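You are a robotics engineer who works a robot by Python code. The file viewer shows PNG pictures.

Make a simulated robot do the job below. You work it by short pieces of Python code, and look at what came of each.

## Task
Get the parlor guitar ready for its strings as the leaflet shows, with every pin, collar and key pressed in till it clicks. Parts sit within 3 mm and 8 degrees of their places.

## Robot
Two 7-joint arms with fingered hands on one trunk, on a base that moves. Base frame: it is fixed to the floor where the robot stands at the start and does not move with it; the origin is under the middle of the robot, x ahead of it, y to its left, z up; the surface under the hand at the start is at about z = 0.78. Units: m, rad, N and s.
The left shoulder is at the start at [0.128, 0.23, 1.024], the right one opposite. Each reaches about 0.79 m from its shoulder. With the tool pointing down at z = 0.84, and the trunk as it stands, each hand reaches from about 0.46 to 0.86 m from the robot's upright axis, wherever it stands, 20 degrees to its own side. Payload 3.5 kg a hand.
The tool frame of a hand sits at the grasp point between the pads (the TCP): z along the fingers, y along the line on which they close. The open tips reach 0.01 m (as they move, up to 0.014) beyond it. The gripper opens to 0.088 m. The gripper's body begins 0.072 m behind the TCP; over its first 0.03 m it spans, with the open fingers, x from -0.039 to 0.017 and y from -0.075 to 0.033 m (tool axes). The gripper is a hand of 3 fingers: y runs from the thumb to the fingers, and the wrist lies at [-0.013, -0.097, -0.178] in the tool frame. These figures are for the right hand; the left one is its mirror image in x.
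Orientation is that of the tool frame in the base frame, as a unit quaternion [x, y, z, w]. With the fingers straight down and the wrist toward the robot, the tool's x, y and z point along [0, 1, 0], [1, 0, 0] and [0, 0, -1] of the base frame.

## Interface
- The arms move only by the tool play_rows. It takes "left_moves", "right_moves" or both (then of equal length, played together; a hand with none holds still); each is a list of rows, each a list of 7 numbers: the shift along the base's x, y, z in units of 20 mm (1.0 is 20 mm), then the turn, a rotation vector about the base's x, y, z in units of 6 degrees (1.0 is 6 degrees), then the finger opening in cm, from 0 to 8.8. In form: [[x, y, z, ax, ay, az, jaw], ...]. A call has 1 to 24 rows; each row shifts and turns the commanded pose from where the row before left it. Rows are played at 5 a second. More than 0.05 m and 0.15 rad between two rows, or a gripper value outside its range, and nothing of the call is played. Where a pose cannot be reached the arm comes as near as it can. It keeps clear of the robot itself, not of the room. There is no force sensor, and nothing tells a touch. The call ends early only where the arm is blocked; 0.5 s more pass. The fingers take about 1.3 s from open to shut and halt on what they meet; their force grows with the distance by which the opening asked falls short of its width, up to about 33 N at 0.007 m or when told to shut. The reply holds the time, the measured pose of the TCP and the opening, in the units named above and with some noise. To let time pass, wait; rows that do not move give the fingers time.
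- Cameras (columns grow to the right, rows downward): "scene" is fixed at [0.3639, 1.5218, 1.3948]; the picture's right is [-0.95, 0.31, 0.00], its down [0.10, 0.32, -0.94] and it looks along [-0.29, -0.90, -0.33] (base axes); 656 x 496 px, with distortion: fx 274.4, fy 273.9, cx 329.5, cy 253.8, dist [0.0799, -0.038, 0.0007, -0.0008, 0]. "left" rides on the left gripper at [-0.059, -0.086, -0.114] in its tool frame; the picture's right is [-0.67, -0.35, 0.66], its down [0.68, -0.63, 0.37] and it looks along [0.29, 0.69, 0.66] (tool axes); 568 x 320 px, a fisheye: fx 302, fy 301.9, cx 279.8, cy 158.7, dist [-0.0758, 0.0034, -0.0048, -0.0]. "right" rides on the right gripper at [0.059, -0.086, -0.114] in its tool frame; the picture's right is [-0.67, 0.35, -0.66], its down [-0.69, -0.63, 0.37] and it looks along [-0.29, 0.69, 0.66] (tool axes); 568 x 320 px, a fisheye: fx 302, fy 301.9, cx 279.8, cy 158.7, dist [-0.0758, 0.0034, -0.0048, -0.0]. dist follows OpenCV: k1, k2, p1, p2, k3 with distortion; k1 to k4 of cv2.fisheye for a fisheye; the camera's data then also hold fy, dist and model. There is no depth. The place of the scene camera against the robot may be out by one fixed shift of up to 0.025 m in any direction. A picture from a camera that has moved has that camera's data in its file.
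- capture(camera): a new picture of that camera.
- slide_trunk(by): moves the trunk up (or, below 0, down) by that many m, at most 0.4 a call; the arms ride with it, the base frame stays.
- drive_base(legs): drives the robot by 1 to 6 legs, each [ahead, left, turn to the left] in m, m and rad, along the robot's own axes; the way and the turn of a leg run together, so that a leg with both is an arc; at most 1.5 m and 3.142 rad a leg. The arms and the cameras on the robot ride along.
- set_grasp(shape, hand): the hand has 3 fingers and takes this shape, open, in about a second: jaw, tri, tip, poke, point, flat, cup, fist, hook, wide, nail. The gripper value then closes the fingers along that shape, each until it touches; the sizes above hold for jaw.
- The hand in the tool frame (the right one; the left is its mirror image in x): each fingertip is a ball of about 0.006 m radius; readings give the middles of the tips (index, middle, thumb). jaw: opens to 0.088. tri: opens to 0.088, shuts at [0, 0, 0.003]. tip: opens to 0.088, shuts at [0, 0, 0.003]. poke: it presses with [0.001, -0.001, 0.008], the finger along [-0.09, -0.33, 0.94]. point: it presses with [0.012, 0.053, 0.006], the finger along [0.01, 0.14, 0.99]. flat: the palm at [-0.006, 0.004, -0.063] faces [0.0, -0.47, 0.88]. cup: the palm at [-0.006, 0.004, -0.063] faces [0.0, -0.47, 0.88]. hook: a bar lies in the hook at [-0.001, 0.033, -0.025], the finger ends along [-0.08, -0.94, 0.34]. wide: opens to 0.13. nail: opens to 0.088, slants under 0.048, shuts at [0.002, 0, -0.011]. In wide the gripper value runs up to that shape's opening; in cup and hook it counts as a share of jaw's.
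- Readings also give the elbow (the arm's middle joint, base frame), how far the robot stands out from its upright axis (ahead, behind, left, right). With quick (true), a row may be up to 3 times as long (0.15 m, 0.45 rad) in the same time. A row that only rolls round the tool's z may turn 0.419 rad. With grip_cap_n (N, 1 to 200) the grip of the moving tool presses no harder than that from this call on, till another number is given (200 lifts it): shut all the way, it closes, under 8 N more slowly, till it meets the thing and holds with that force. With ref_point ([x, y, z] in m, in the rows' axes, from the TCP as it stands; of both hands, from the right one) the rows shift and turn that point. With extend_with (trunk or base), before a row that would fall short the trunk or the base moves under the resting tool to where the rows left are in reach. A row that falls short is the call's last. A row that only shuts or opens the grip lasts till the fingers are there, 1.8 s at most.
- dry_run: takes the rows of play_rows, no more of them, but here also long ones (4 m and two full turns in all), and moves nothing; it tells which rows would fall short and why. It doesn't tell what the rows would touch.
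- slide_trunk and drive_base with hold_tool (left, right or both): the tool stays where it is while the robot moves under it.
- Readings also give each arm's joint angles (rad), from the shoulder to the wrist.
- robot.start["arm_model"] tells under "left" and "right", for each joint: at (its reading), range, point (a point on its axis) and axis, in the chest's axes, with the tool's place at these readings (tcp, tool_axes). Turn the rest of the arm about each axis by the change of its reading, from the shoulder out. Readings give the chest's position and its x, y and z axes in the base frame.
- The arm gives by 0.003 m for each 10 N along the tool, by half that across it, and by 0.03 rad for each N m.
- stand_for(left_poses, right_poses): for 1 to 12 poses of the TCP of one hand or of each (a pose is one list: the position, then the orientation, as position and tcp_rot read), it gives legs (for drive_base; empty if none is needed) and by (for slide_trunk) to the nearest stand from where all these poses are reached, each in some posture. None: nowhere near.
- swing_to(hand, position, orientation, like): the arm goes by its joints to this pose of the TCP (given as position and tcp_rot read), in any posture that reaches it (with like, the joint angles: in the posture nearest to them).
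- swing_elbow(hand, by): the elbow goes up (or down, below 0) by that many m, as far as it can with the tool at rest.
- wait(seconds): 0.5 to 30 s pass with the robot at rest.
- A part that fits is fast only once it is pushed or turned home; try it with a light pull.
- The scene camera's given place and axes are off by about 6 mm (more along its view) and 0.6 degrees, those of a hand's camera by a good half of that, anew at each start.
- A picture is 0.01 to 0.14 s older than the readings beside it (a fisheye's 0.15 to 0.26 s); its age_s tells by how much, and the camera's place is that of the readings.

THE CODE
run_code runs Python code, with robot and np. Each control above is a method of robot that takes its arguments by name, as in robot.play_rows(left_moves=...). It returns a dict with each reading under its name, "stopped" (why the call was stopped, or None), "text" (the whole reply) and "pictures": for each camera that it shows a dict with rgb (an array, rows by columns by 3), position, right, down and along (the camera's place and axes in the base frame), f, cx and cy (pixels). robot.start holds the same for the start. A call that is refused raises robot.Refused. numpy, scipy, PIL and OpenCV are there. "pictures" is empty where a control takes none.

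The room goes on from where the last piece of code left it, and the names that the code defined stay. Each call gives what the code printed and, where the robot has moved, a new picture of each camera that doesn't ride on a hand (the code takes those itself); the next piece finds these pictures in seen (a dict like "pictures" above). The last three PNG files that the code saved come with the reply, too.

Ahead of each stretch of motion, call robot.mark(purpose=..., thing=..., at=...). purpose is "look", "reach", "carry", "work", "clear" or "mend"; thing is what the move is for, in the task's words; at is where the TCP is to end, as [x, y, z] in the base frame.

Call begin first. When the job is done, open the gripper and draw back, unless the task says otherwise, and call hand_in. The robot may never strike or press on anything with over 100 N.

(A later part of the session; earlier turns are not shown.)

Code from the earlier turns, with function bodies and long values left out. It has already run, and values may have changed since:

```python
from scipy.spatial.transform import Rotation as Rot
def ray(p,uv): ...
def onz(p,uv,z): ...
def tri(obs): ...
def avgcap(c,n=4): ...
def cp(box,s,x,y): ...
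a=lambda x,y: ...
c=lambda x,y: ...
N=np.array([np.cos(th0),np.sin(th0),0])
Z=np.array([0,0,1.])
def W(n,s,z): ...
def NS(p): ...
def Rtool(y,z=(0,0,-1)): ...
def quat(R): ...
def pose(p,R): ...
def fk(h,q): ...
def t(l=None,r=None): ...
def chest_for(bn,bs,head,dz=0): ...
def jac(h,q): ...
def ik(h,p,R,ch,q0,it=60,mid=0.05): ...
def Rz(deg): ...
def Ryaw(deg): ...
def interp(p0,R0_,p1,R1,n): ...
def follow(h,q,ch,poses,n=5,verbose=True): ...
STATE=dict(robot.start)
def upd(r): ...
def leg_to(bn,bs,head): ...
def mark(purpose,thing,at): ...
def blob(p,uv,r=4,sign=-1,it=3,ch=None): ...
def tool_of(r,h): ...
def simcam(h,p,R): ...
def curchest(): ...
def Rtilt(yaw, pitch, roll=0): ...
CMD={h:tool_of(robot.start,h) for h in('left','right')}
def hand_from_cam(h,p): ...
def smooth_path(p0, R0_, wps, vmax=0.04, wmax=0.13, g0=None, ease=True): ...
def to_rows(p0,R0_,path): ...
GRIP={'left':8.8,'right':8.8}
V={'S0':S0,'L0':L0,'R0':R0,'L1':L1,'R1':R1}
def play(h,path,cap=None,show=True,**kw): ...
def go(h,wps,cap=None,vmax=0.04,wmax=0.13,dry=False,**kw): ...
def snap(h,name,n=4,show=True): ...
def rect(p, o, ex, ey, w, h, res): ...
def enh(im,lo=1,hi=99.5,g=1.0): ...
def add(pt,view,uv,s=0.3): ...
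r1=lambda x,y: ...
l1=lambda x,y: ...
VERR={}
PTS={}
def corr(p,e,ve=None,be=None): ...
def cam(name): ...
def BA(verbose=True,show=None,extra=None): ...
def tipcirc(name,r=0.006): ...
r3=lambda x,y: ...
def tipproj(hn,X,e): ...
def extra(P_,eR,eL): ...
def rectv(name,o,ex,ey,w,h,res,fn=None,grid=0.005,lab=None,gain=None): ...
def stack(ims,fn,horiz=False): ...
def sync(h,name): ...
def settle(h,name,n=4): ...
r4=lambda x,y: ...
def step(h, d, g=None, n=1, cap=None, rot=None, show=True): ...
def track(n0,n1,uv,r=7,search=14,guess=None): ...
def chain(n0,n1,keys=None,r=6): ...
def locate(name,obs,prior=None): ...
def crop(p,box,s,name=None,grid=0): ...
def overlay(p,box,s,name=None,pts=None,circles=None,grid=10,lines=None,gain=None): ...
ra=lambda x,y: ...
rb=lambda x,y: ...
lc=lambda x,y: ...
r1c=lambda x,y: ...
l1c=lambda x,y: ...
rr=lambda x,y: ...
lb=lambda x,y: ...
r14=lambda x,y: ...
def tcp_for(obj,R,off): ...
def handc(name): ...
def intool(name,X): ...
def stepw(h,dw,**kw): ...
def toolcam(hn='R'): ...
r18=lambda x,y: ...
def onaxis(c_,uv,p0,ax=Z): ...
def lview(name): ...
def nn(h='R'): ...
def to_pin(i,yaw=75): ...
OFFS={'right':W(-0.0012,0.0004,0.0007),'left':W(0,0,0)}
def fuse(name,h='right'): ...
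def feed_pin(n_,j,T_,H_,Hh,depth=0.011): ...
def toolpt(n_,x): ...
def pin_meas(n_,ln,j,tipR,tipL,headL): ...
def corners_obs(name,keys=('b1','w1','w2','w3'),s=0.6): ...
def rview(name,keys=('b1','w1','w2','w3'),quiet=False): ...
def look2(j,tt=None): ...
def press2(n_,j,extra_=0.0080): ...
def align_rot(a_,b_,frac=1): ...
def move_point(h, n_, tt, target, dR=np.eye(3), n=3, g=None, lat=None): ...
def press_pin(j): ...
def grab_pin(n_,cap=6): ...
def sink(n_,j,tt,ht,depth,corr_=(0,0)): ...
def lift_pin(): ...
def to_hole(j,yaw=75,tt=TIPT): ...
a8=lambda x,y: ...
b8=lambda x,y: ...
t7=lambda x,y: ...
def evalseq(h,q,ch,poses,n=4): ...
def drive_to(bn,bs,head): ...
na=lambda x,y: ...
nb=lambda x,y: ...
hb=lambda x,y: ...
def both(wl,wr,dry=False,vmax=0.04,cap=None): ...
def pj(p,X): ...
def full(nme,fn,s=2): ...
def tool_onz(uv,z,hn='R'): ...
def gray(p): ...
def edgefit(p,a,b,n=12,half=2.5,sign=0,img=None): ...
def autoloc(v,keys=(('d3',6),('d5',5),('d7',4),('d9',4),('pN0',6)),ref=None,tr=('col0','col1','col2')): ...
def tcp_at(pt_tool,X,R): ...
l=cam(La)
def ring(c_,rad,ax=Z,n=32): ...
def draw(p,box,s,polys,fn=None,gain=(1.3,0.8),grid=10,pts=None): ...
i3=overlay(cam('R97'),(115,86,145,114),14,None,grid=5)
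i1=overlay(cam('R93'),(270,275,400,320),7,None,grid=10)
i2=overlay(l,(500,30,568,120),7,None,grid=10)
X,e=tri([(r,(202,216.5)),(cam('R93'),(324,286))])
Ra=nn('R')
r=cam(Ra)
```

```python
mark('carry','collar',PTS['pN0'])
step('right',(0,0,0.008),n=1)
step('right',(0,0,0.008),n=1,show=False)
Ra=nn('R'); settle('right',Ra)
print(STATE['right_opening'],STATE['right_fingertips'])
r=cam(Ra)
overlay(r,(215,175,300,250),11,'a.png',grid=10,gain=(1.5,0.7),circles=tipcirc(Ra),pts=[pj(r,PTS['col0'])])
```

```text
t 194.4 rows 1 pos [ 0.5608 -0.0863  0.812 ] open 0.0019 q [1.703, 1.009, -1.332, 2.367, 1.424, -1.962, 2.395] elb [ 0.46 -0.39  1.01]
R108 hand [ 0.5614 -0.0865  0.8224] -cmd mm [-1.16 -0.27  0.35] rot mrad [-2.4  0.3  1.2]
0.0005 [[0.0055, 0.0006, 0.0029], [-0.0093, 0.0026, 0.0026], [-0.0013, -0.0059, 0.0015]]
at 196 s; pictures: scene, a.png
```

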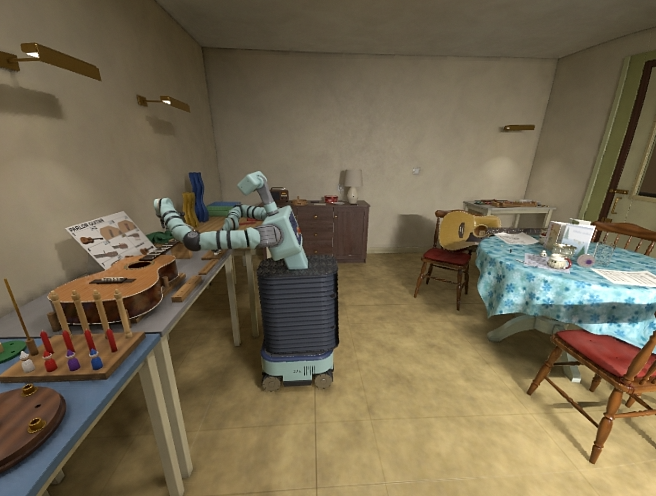

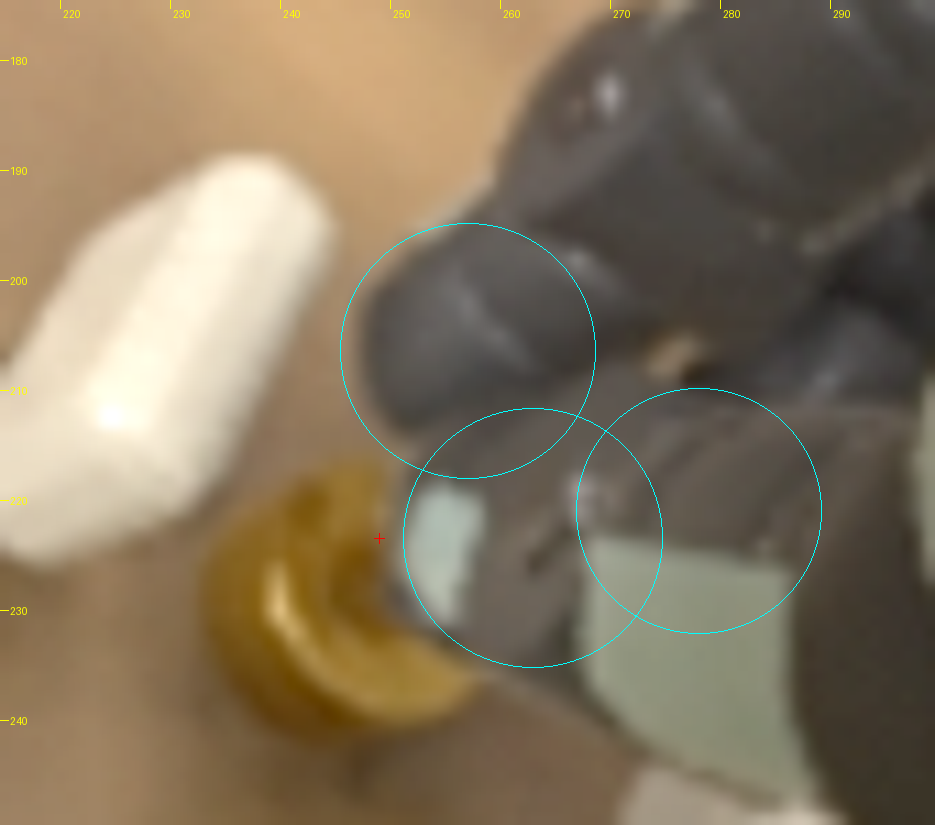

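```python
mark('mend','collar',PTS['col0'])
p0,R0_=CMD['right']
go('right',[(p0+W(-0.002,-0.002,0.016),Ryaw(0),2.4)],cap=5)
res=robot.set_grasp(shape='nail',hand='right'); upd(res)
print(res['text'][:1500])
GRIP['right']=res['right_opening']*100
Ra=nn('R'); snap('right',Ra); full(Ra,'a.png')
```

```text
t 196.4 rows 1 pos [ 0.558  -0.0891  0.8373] open 0.0178 q [1.773, 1.04, -1.283, 2.327, 1.6, -1.927, 2.313] elb [ 0.46 -0.39  1.03]
time_s: 197.4
left_position: [0.7431, -0.1864, 0.993]
left_tcp_rot: [0.971, 0.18, 0.029, 0.154]
left_opening: 0.0199
left_shape: jaw
left_fingertips: [[-0.0045, 0.0163, 0.0035], [0.0092, 0.0158, 0.0034], [0.0002, -0.0161, 0.0021]]
left_joint angles: [1.74, 0.675, -0.705, 1.246, 1.772, -1.293, 0.265]
left_elbow: [0.5581, 0.1729, 1.0094]
right_position: [0.5192, -0.2233, 0.8372]
right_tcp_rot: [0.788, 0.616, -0.003, 0.002]
right_opening: 0.0779
right_shape: nail
right_fingertips: [[0.0002, 0.0492, 0.0019], [-0.007, -0.0033, -0.037], [-0.0002, -0.0495, 0.0027]]
right_joint angles: [1.773, 1.04, -1.283, 2.327, 1.6, -1.927, 2.314]
right_elbow: [0.3502, -0.4865, 1.035]
trunk travel left (down, up): [-0.099, 0.355]
robot x, y, heading: [0.0683, -0.0118, -0.251]
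stands out: [0.732, 0.249, 0.379, 0.453]
chest position: [0.1405, -0.0305, 1.0069]
chest axes: [[0.9148, -0.2324, -0.3304], [0.2463, 0.9692, 0.0002], [0.3202, -0.0816, 0.9438]]
R109 hand [ 0.559  -0.0887  0.8372] -cmd mm [-1.57 -0.48 -0.93] rot mrad [-8.3 -2.   3.1]
at 200 s; pictures: scene, a.png
```

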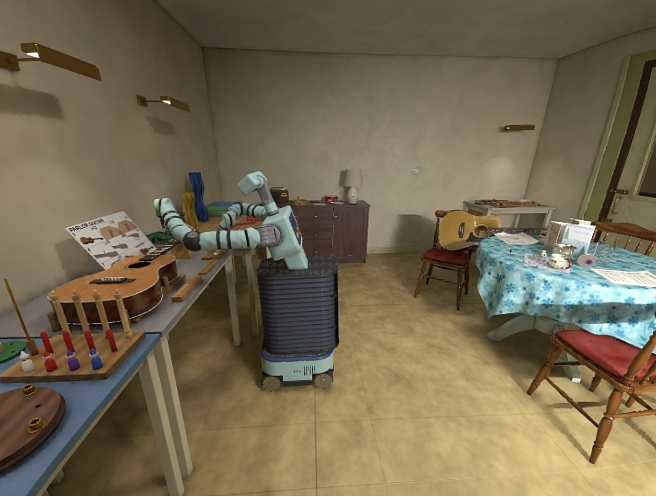

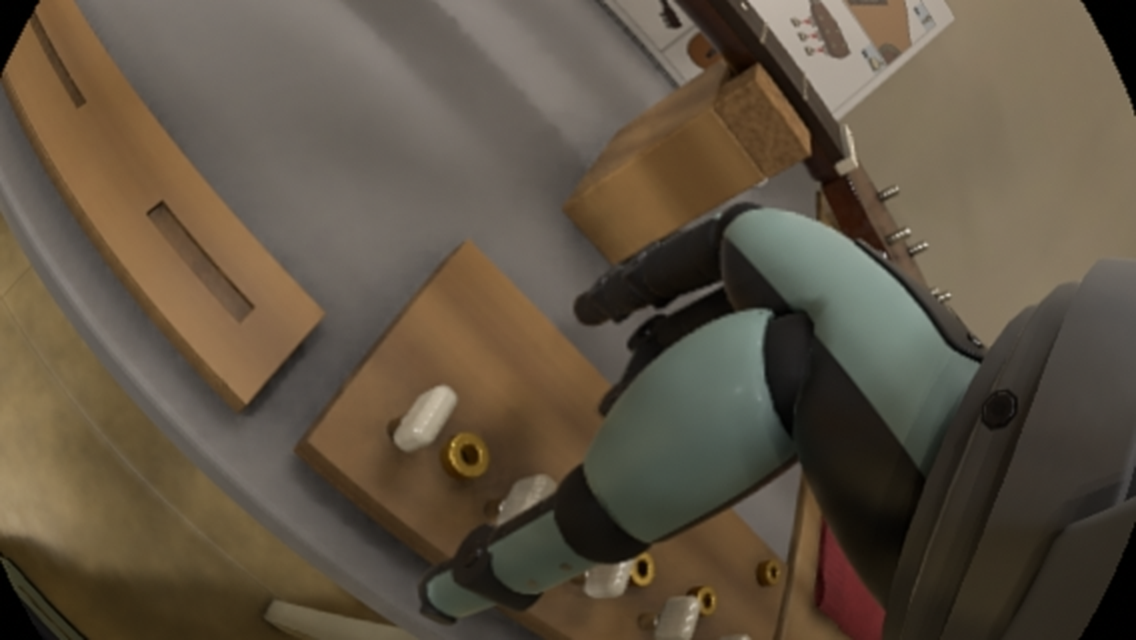

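```python
def ringfit(v,X0,rad=0.0031,verbose=False):
    # centre of the dark bore of a collar
    p=cam(v); u=pj(p,X0); sc=np.linalg.norm(pj(p,X0+0.001*np.cross(Z,X0-p['position'])/np.linalg.norm(np.cross(Z,X0-p['position'])))-u)
    return u,sc
r=cam(Ra)
for k in ['col0','col2','col3','col5']: print(k,pj(r,PTS[k]))
i1=overlay(r,(215,210,250,245),14,None,grid=5,gain=(1.3,0.8)); i2=overlay(r,(305,265,400,315),8,None,grid=10,gain=(1.3,0.8),pts=[pj(r,PTS[k]) for k in ['col2','col3','col5']])
stack([i1,i2],'a.png',horiz=True)
overlay(r,(425,80,485,160),10,'b.png',grid=10,pts=[pj(r,PTS[k]) for k in ['pN0','pF0','pN1','pF1','pF2']])
```

```text
col0 [234.7775 220.8185]
col2 [319.1946 282.7161]
col3 [352.1901 299.482 ]
col5 [385.176  284.8614]
at 200 s; pictures: a.png, b.png
```

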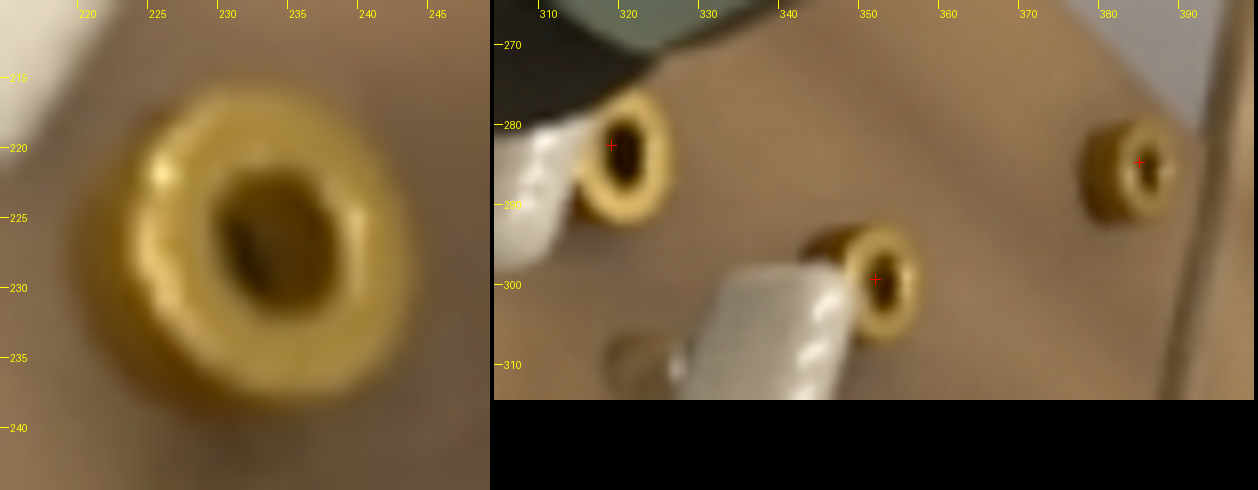

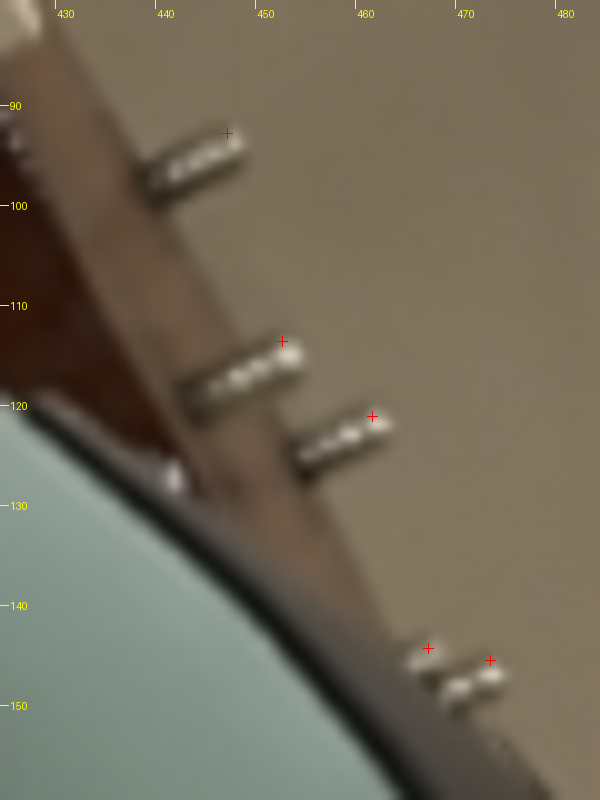

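```python
for k,uv in dict(col2=(321,283.7),col3=(353.3,299.8),col5=(386,285.7)).items(): add(k,Ra,uv,0.4)
for k,uv in dict(pF0=(447.9,93.9),pN0=(453.5,115),pF1=(462.3,121.9),pN1=(467.7,144.8),pF2=(473.8,146.9)).items(): add(k,Ra,uv,0.6)
BA(verbose=False,show=False,extra=extra)
r=cam(Ra); tp,tR=handc(Ra); print(NS(tp),NS(CMD['right'][0]),np.round(VERR[Ra]*1000,2))
C0=onz(r,(234,226.8),0.8038)[0]; print('collar',NS(C0))
d=NS(C0)-NS(tp)
step('right',(d[0],d[1]-0.001,-0.010),g=2.4,n=2)
play('right',[(CMD['right'][0],CMD['right'][1],2.4)])
Ra=nn('R'); settle('right',Ra)
print(STATE['right_opening'],STATE['right_fingertips'])
r=cam(Ra)
overlay(r,(200,150,330,280),7,'a.png',grid=10,gain=(1.5,0.7),circles=tipcirc(Ra),pts=[pj(r,C0)])
```

```text
[ 0.559  -0.0876  0.8369] [ 0.5606 -0.0883  0.8381] [ 0.3   1.1  -0.31 -0.11 -0.49  0.5 ]
collar [ 0.5587 -0.089   0.8038]
t 202.4 rows 2 pos [ 0.5596 -0.0904  0.8265] open 0.0376 q [1.745, 1.04, -1.292, 2.332, 1.564, -1.918, 2.313] elb [ 0.46 -0.39  1.03]
t 203.4 rows 1 pos [ 0.5597 -0.0905  0.8265] open 0.0244 q [1.745, 1.04, -1.292, 2.332, 1.564, -1.918, 2.313] elb [ 0.46 -0.39  1.03]
R110 hand [ 0.5593 -0.0909  0.8288] -cmd mm [-1.02 -0.24  0.72] rot mrad [-7.6 -2.   2.2]
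0.0243 [[0.002, 0.0174, -0.0114], [-0.0072, -0.0032, -0.0398], [0.0012, -0.0184, -0.0114]]
at 204 s; pictures: scene, a.png
```

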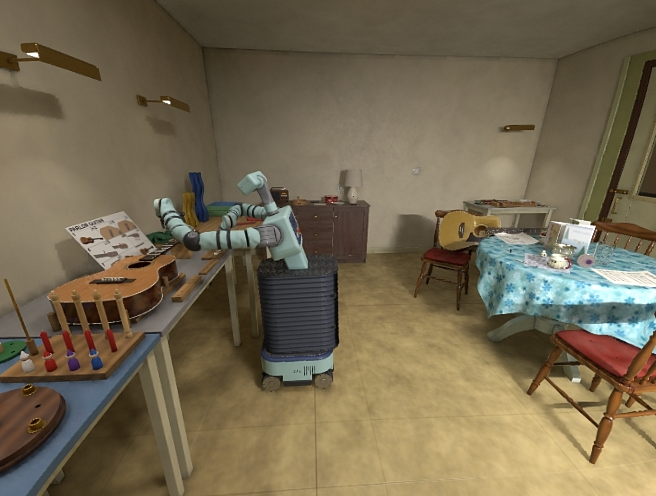

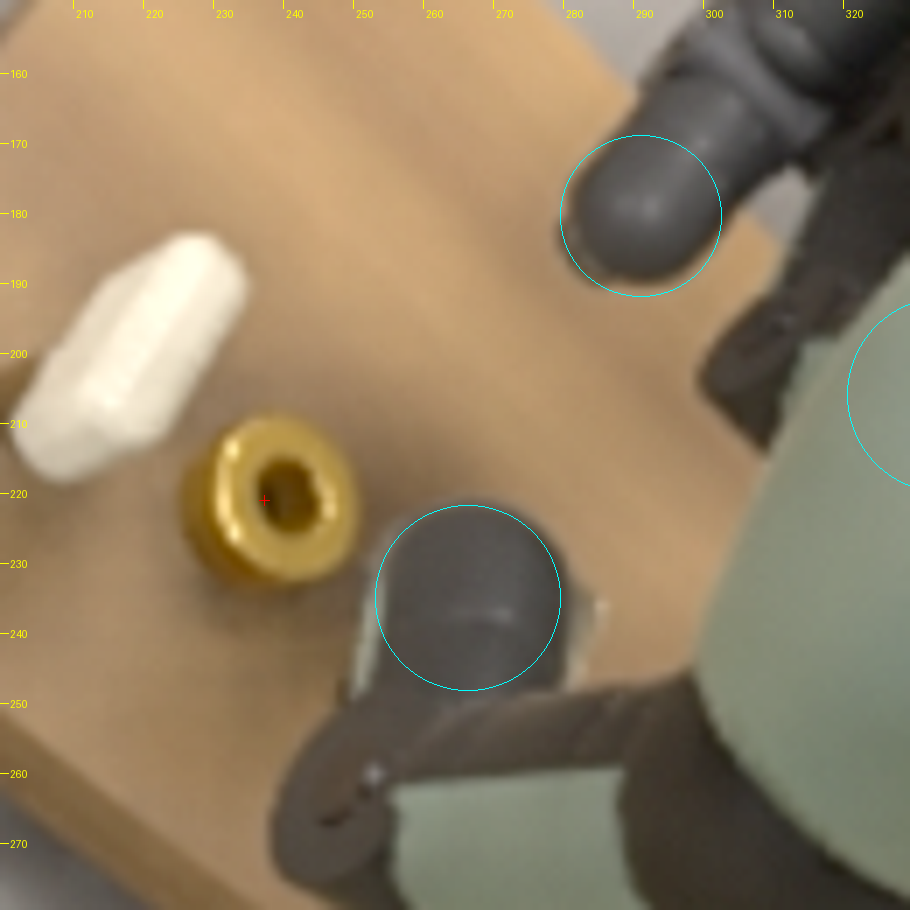

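```python
def tool_onx(uv,x,hn='R'):
    c_=toolcam(hn); d=ray(c_,uv).reshape(3); t=(x-c_['position'][0])/d[0]; return c_['position']+t*d
for uv in [(305,203),(299,203),(312,195),(308,213)]:
    print(uv,[np.round(tool_onx(uv,x)*1000,1) for x in (-0.002,-0.008)])
print('thumb knuckle',[np.round(tool_onx((247,267),x)*1000,1) for x in (0.009,0.005)])
print('index knuckle',[np.round(tool_onx((308,163),x)*1000,1) for x in (0.009,0.004)])
for k,uv in dict(col2=None).items(): pass
tp,tR=handc(Ra)
for zt in (0.0231,0.024):
    x=tool_onz((240.6,220.3),zt); print(np.round(x*1000,1), np.round(NS(tR@x)*1000,1))
print(np.round([NS(tR[:,i]) for i in range(3)],4))
full(Ra,'a.png')
```

```text
(305, 203) [array([ -2. ,  -0.6, -25.5]), array([ -8. ,   7.9, -16.6])]
(299, 203) [array([ -2. ,   1.1, -20.8]), array([ -8. ,   9.8, -11.4])]
(312, 195) [array([ -2. ,   3.4, -28.3]), array([ -8. ,  12.3, -19.7])]
(308, 213) [array([ -2. ,  -8.4, -30.6]), array([ -8. ,  -0.7, -22.2])]
thumb knuckle [array([  9. , -42.8, -23. ]), array([  5. , -39.3, -15.6])]
index knuckle [array([  9. ,  12.8, -31.7]), array([  4. ,  22.8, -23.3])]
[ 1.3  0.1 23.1] [  0.1   1.2 -23.1]
[ 1.   0.7 24. ] [  0.7   0.8 -24. ]
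[[-0.0022  1.     -0.0076]
 [ 1.      0.0022  0.002 ]
 [ 0.002  -0.0076 -1.    ]]
at 204 s; pictures: a.png
```

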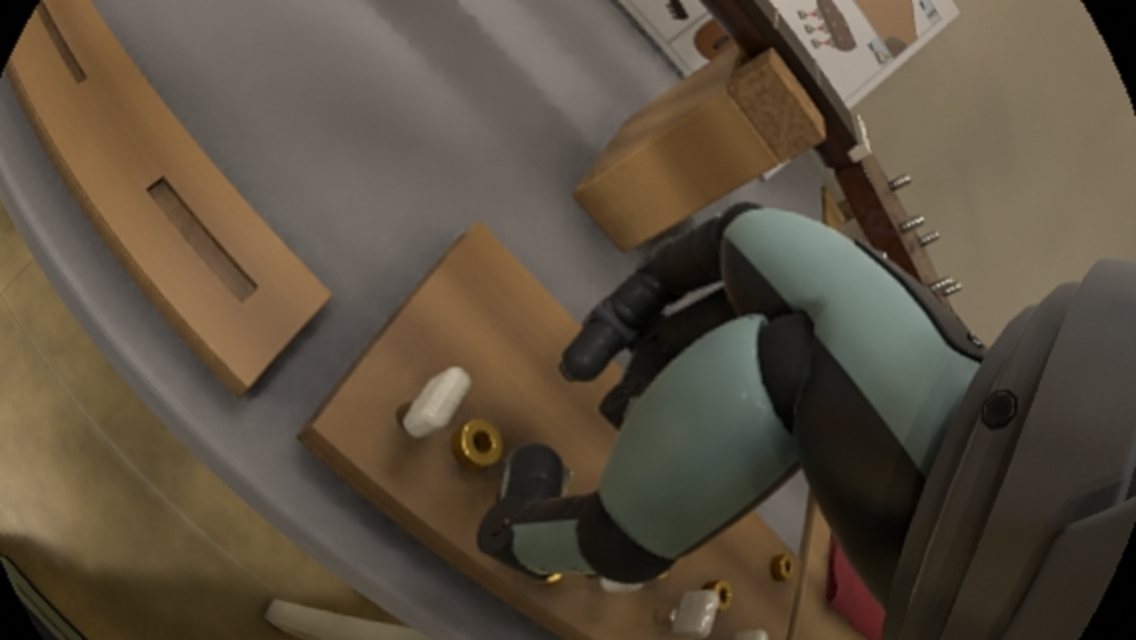

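```python
PIN=np.array([0.0016,-0.0005,-0.0114])
def Rn(deg): return Rot.from_rotvec(N*np.radians(deg)).as_matrix()
p0,R0_=CMD['right']
R1_=Rn(-4)@R0_
pin0=p0+R0_@PIN
pin1=pin0+W(0.0007,-0.0006,0); pin1[2]=0.8018
mark('reach','collar',pin1-R1_@PIN)
path=[]
for f in (0.35,0.65,0.87,1.0):
    Rf=Rn(-4*min(1,f/0.65))@R0_; pf=pin0+(pin1-pin0)*np.array([min(1,f/0.65)]*2+[f]); path.append((pf-Rf@PIN,Rf,2.4))
play('right',path)
print(STATE['right_opening'],STATE['right_fingertips'])
Rb=nn('R'); snap('right',Rb)
play('right',[(CMD['right'][0],CMD['right'][1],0.0)],cap=5)
Ra=nn('R'); settle('right',Ra)
print(STATE['right_opening'],STATE['right_fingertips'])
i1=overlay(cam(Rb),(225,150,325,260),6,None,grid=10,gain=(1.5,0.7),circles=tipcirc(Rb))
i2=overlay(cam(Ra),(225,150,325,260),6,None,grid=10,gain=(1.5,0.7),circles=tipcirc(Ra))
stack([i1,i2],'a.png',horiz=True)
```

```text
t 205.1 rows 4 pos [ 0.5602 -0.0916  0.7898] open 0.0248 q [1.698, 0.979, -1.368, 2.302, 1.478, -1.96, 2.34] elb [ 0.47 -0.38  1.01]
0.0248 [[0.002, 0.0174, -0.0114], [-0.0072, -0.0032, -0.0398], [0.0012, -0.0184, -0.0114]]
R111 hand [ 0.5599 -0.0927  0.7928] -cmd mm [-1.05 -0.63  2.25] rot mrad [-2.2 -4.1  2.8]
t 206.4 rows 1 pos [ 0.5605 -0.0921  0.7904] open 0.0128 q [1.698, 0.979, -1.368, 2.302, 1.478, -1.958, 2.34] elb [ 0.46 -0.38  1.01]
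R112 hand [ 0.5598 -0.0927  0.7926] -cmd mm [-1.19 -0.61  2.03] rot mrad [-2.  -2.8  2.8]
0.0118 [[0.0031, 0.0109, -0.0108], [-0.0069, -0.0029, -0.0459], [0.0018, -0.0121, -0.0121]]
at 207 s; pictures: scene, a.png
```

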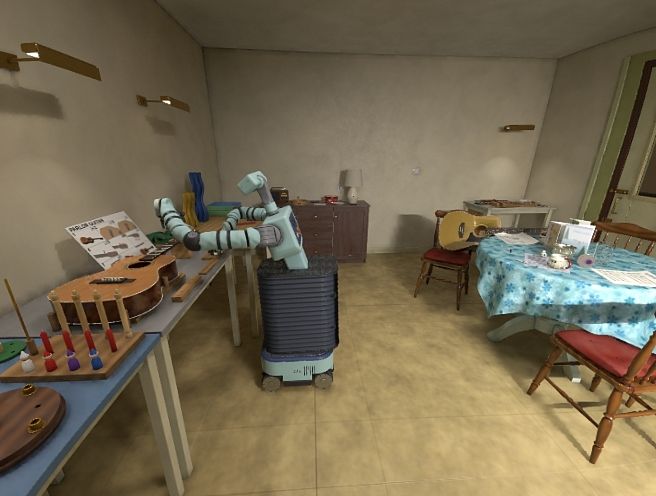

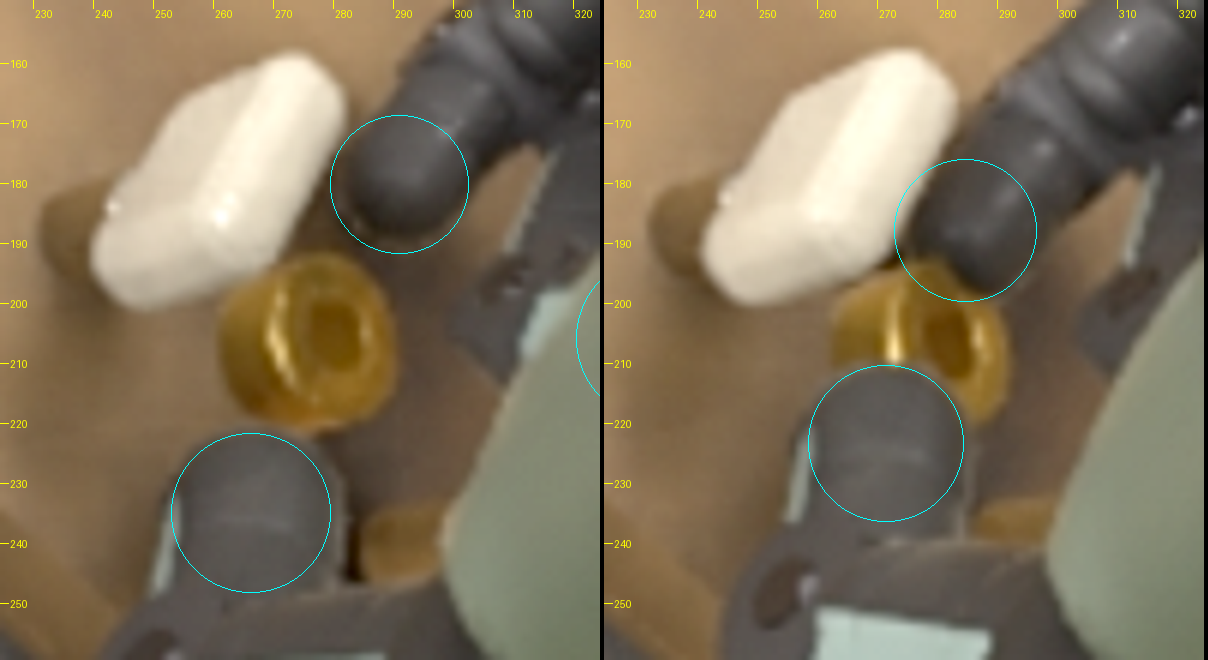

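```python
mark('carry','collar',PTS['pN0'])
step('right',(0,0,0.032),n=4)
Ra=nn('R'); settle('right',Ra)
print(STATE['right_opening'],STATE['right_fingertips'])
def toolview(v,hn='R'):
    c_=dict(toolcam(hn)); c_['rgb']=V[v]['rgb']; return c_
def colpoly(c_,ax,h=0.006):
    ax=np.asarray(ax,float); ax=ax/np.linalg.norm(ax)
    return [ring(c_,0.007,ax),ring(c_,0.0031,ax),(ring(np.asarray(c_)+ax*h,0.007,ax),(255,0,255))]
axd=handc(Ra)[1].T@(-Z); print(axd)
x=tool_onz((281.7,206.5),-0.012); print(x)
i1=draw(toolview('R111'),(255,180,305,235),11,colpoly(tool_onz((280.3,205.3),-0.0118),axd),gain=(1.5,0.7),grid=5)
i2=draw(toolview(Ra),(255,180,305,235),11,colpoly(x,axd),gain=(1.5,0.7),grid=5)
stack([i1,i2],'a.png',horiz=True); full(Ra,'b.png')
```

```text
t 208.1 rows 4 pos [ 0.5603 -0.0926  0.8219] open 0.0096 q [1.775, 1.009, -1.333, 2.314, 1.592, -1.974, 2.334] elb [ 0.46 -0.38  1.03]
R113 hand [ 0.5604 -0.0939  0.8225] -cmd mm [-0.62 -1.85  0.  ] rot mrad [-0.8 -3.4  3.5]
0.0096 [[0.0029, 0.0098, -0.0101], [-0.0073, -0.0024, -0.0447], [0.0018, -0.0121, -0.0121]]
[ 0.0706 -0.0034  0.9975]
[ 0.0007 -0.0004 -0.012 ]
at 209 s; pictures: scene, a.png, b.png
```

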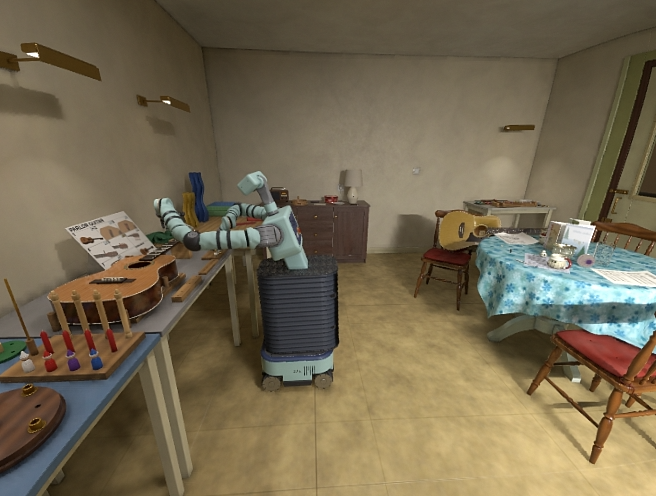

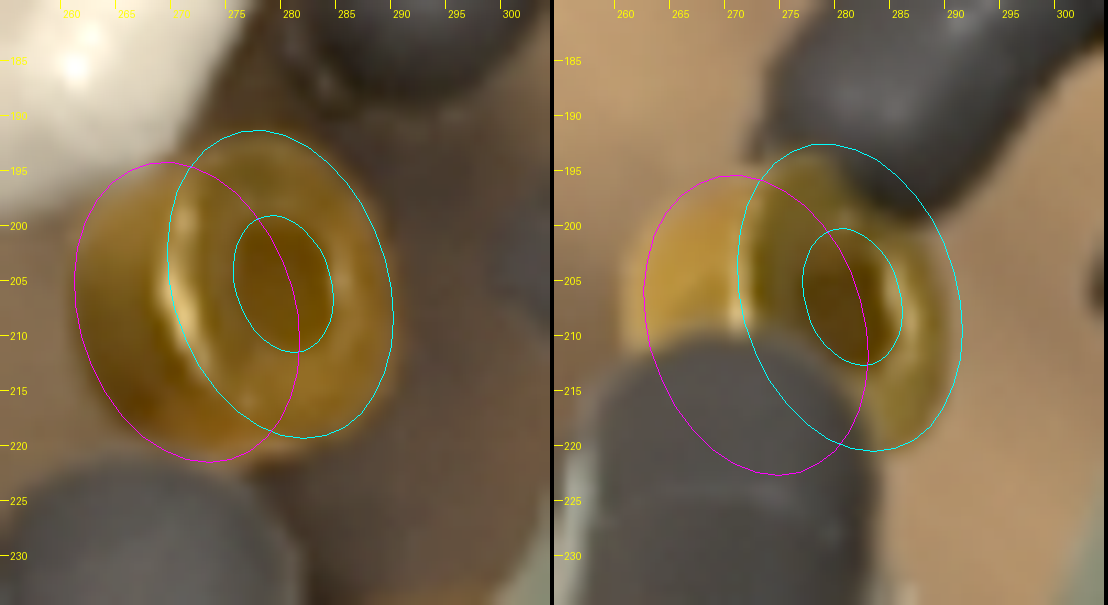

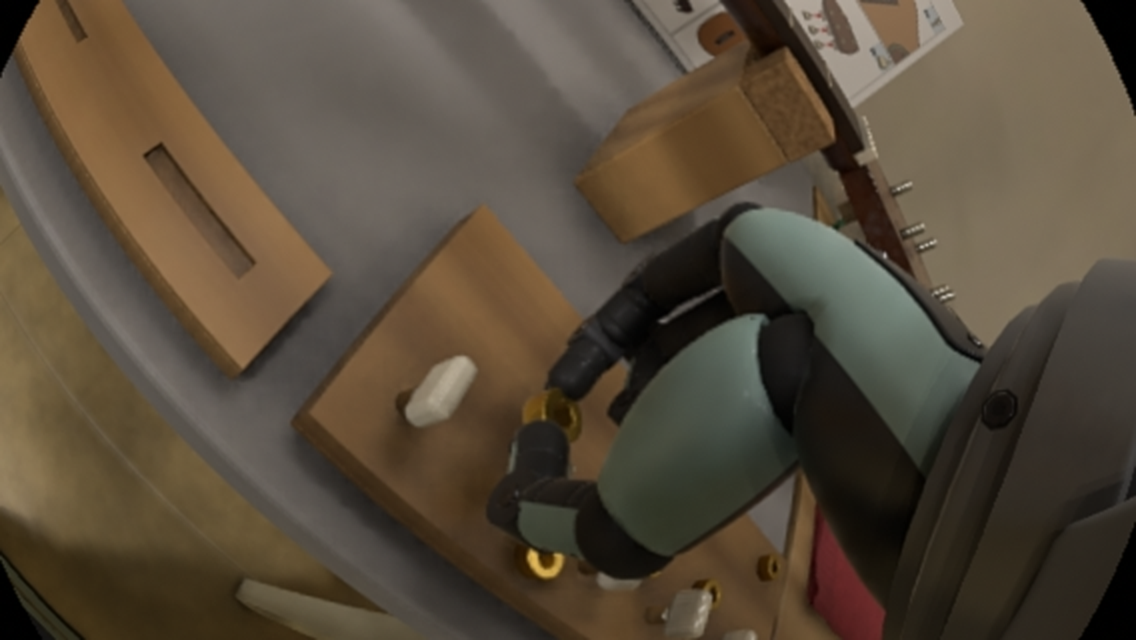

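```python
upd(robot.wait(seconds=2))
Rb=nn('R'); snap('right',Rb)
print(STATE['right_opening'],STATE['right_fingertips'])
def rotax(v,ax,deg): return Rot.from_rotvec(np.asarray(ax,float)*np.radians(deg)).apply(v)
ax2=rotax(axd,[0,1,0],12)
i1=draw(toolview(Ra),(255,180,305,235),11,colpoly(tool_onz((281.5,206.7),-0.012),ax2),gain=(1.5,0.7),grid=5)
i2=draw(toolview(Rb),(255,180,305,235),11,colpoly(tool_onz((281.5,206.7),-0.012),ax2),gain=(1.5,0.7),grid=5)
stack([i1,i2],'a.png',horiz=True)
```

```text
R114 hand [ 0.5604 -0.0939  0.8224] -cmd mm [-0.62 -1.83 -0.12] rot mrad [-0.8 -3.2  3.6]
0.0096 [[0.0029, 0.0098, -0.0101], [-0.0073, -0.0024, -0.0447], [0.0018, -0.0121, -0.0121]]
at 211 s; pictures: scene, a.png
```

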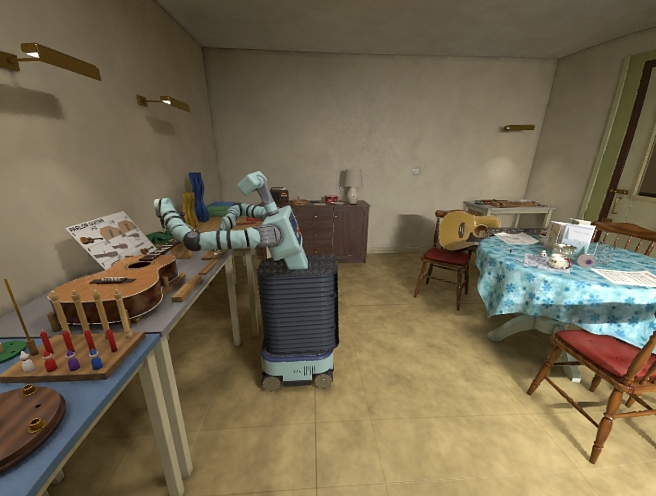

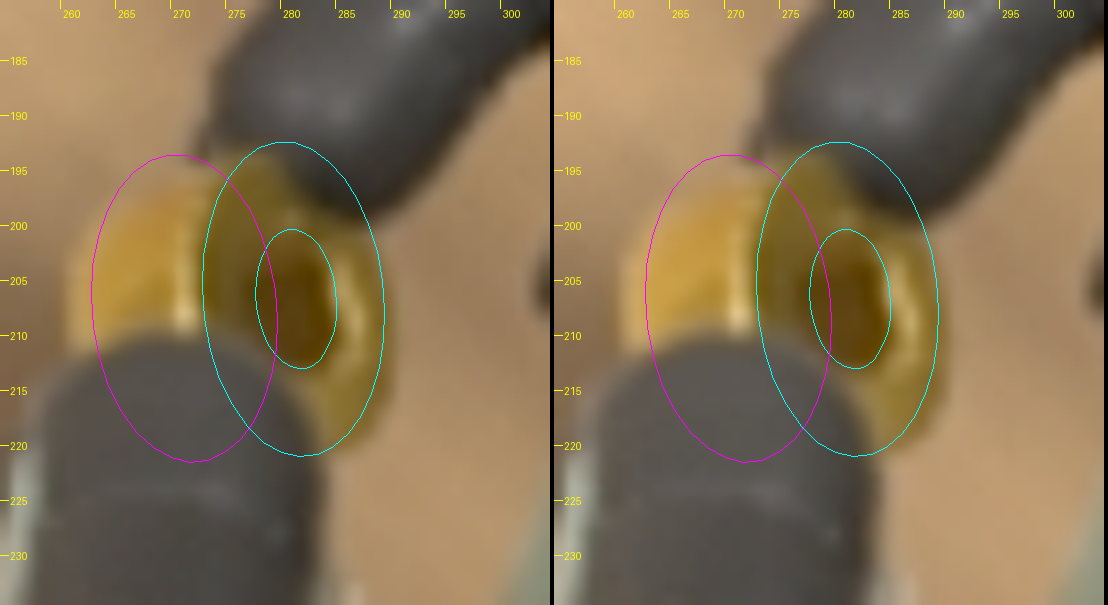

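```python
CT=np.array([0.0012,-0.0007,-0.012])
p0,R0_=CMD['right']
OFFS['right']=W(-0.0015,-0.0003,-0.0003)
tg=tcp_at(CT,PTS['pN0']+Z*0.0135,R0_)-OFFS['right']
wps=[(W(0.595,-0.125,0.875),R0_,0.0),(W(0.675,-0.168,0.925),R0_,0.0),(tg+W(-0.012,0.003,0.008),R0_,0.0),(tg,R0_,0.0)]
go('right',wps,vmax=0.03)
Ra=nn('R'); settle('right',Ra); La=nn('L'); snap('left',La)
print(STATE['right_opening'],STATE['right_fingertips'])
r=cam(Ra); l=cam(La)
full(Ra,'a.png')
overlay(r,(230,175,310,245),12,'b.png',grid=5,gain=(1.5,0.7),pts=[pj(r,PTS['pN0'])])
overlay(l,(385,25,445,85),15,'c.png',grid=5,gain=(1.5,0.7),pts=[pj(l,PTS['pN0'])])
```

```text
t 213.0 rows 10 pos [ 0.7347 -0.1849  0.916 ] open 0.0085 q [1.768, 1.101, -1.086, 1.656, 1.635, -1.691, 1.45] elb [ 0.45 -0.4   1.05]
R115 hand [ 0.732  -0.1849  0.9166] -cmd mm [-2.67  0.23 -0.35] rot mrad [-0.8 -3.8  4.5]
L116 hand [0.7649 0.0009 0.9921] -cmd mm [-0.07 -4.08  2.06] rot mrad [-1.7  0.9  3.2]
0.009 [[0.0028, 0.009, -0.0099], [-0.0065, -0.0028, -0.0459], [0.0022, -0.0132, -0.0113]]
at 213 s; pictures: scene, a.png, b.png, c.png
```

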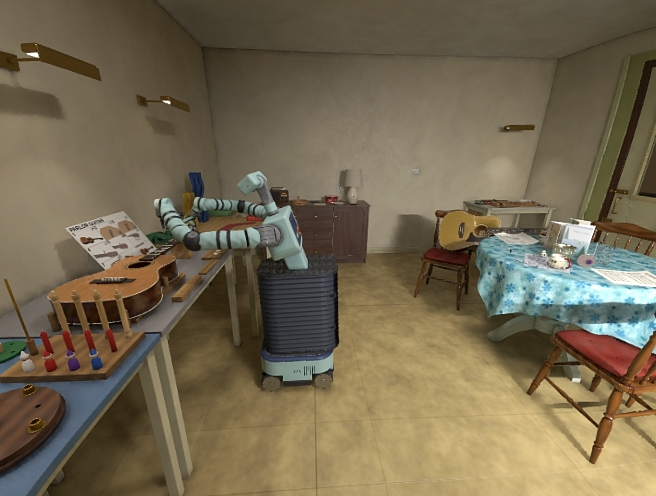

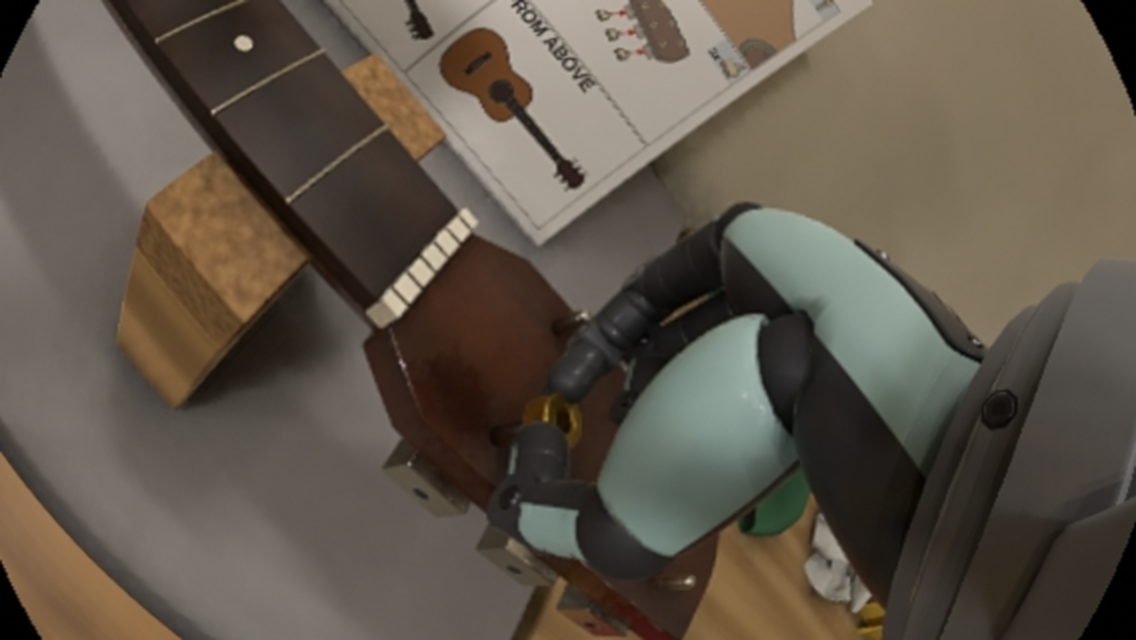

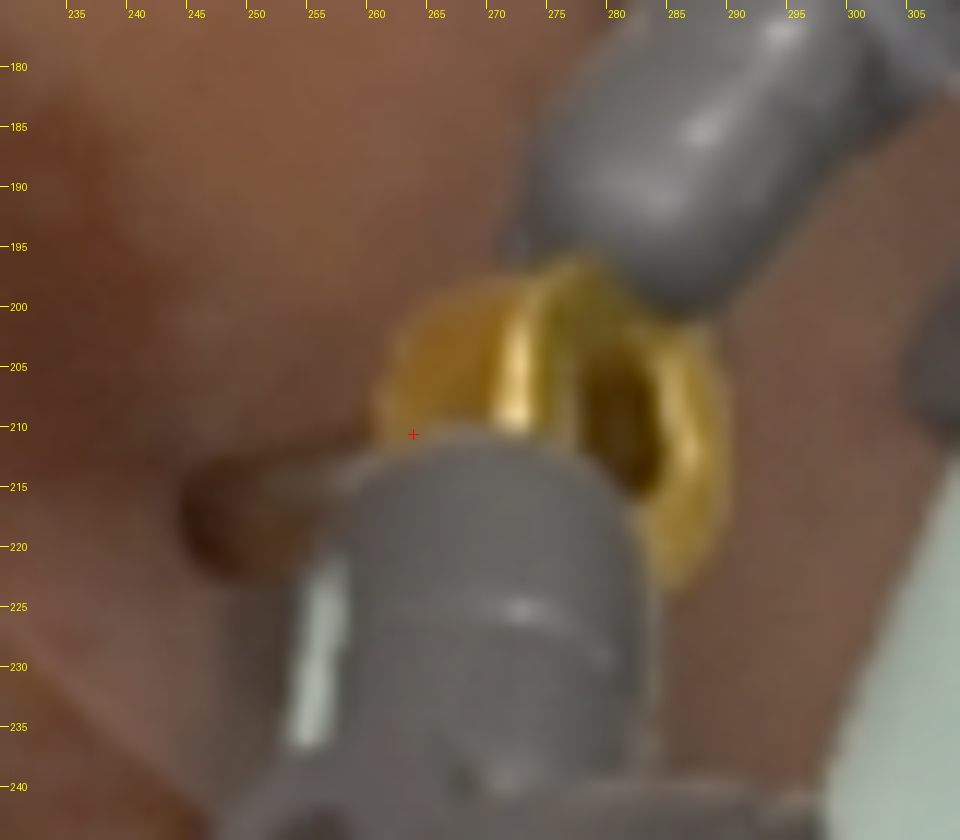

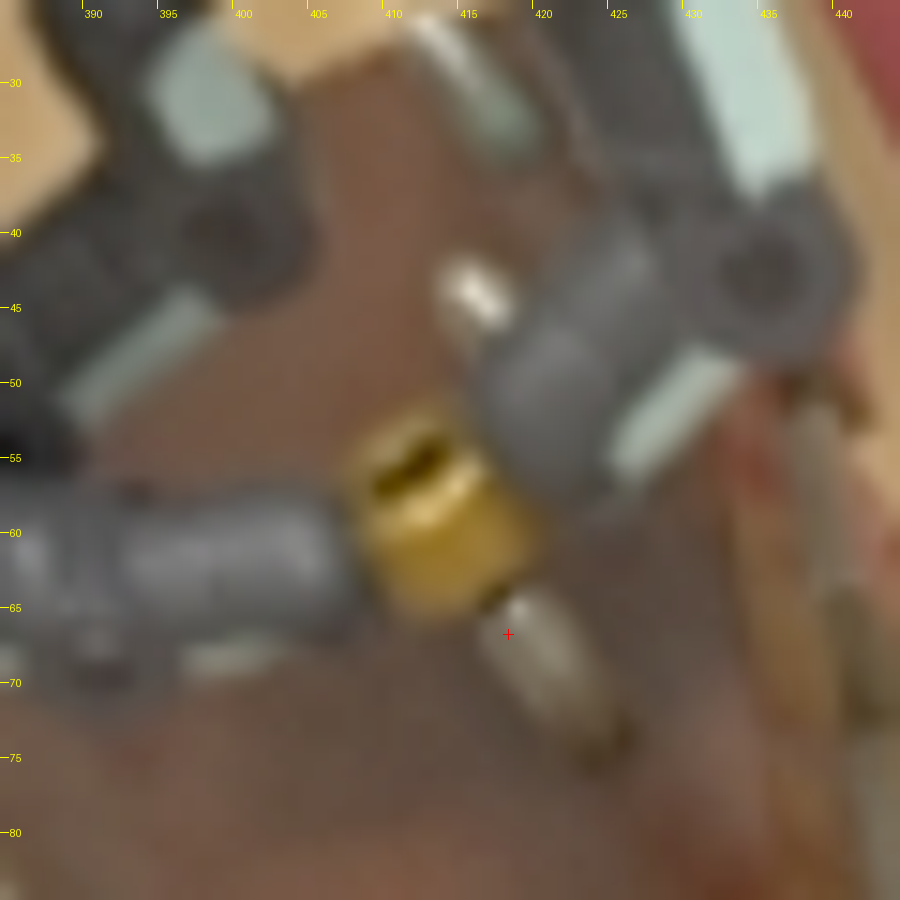

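```python
r=cam(Ra)
i1=overlay(r,(175,95,250,170),8,None,grid=10,gain=(1.2,0.8),pts=[pj(r,PTS[k]) for k in ['fbN','fbF','hsN','hsF']])
i2=overlay(r,(185,215,310,320),6,None,grid=10,gain=(1.6,0.7),pts=[pj(r,PTS[k]) for k in ['tN0','tN1','tN2']])
stack([i1,i2],'a.png',horiz=True)
i1=overlay(r,(320,275,360,305),12,None,grid=5,gain=(1.2,0.8),pts=[pj(r,PTS[k]) for k in ['pN2']])
i2=overlay(r,(268,145,308,175),12,None,grid=5,gain=(1.6,0.7),pts=[pj(r,PTS[k]) for k in ['pF0']])
stack([i1,i2],'b.png',horiz=True)
print(pj(r,PTS['d3']),blob(V[Ra],(121.7,21.5),7,1))
```

```text
[122.5045  20.2826] (np.float64(121.33733288177143), np.float64(21.17896366539262))
at 213 s; pictures: a.png, b.png
```

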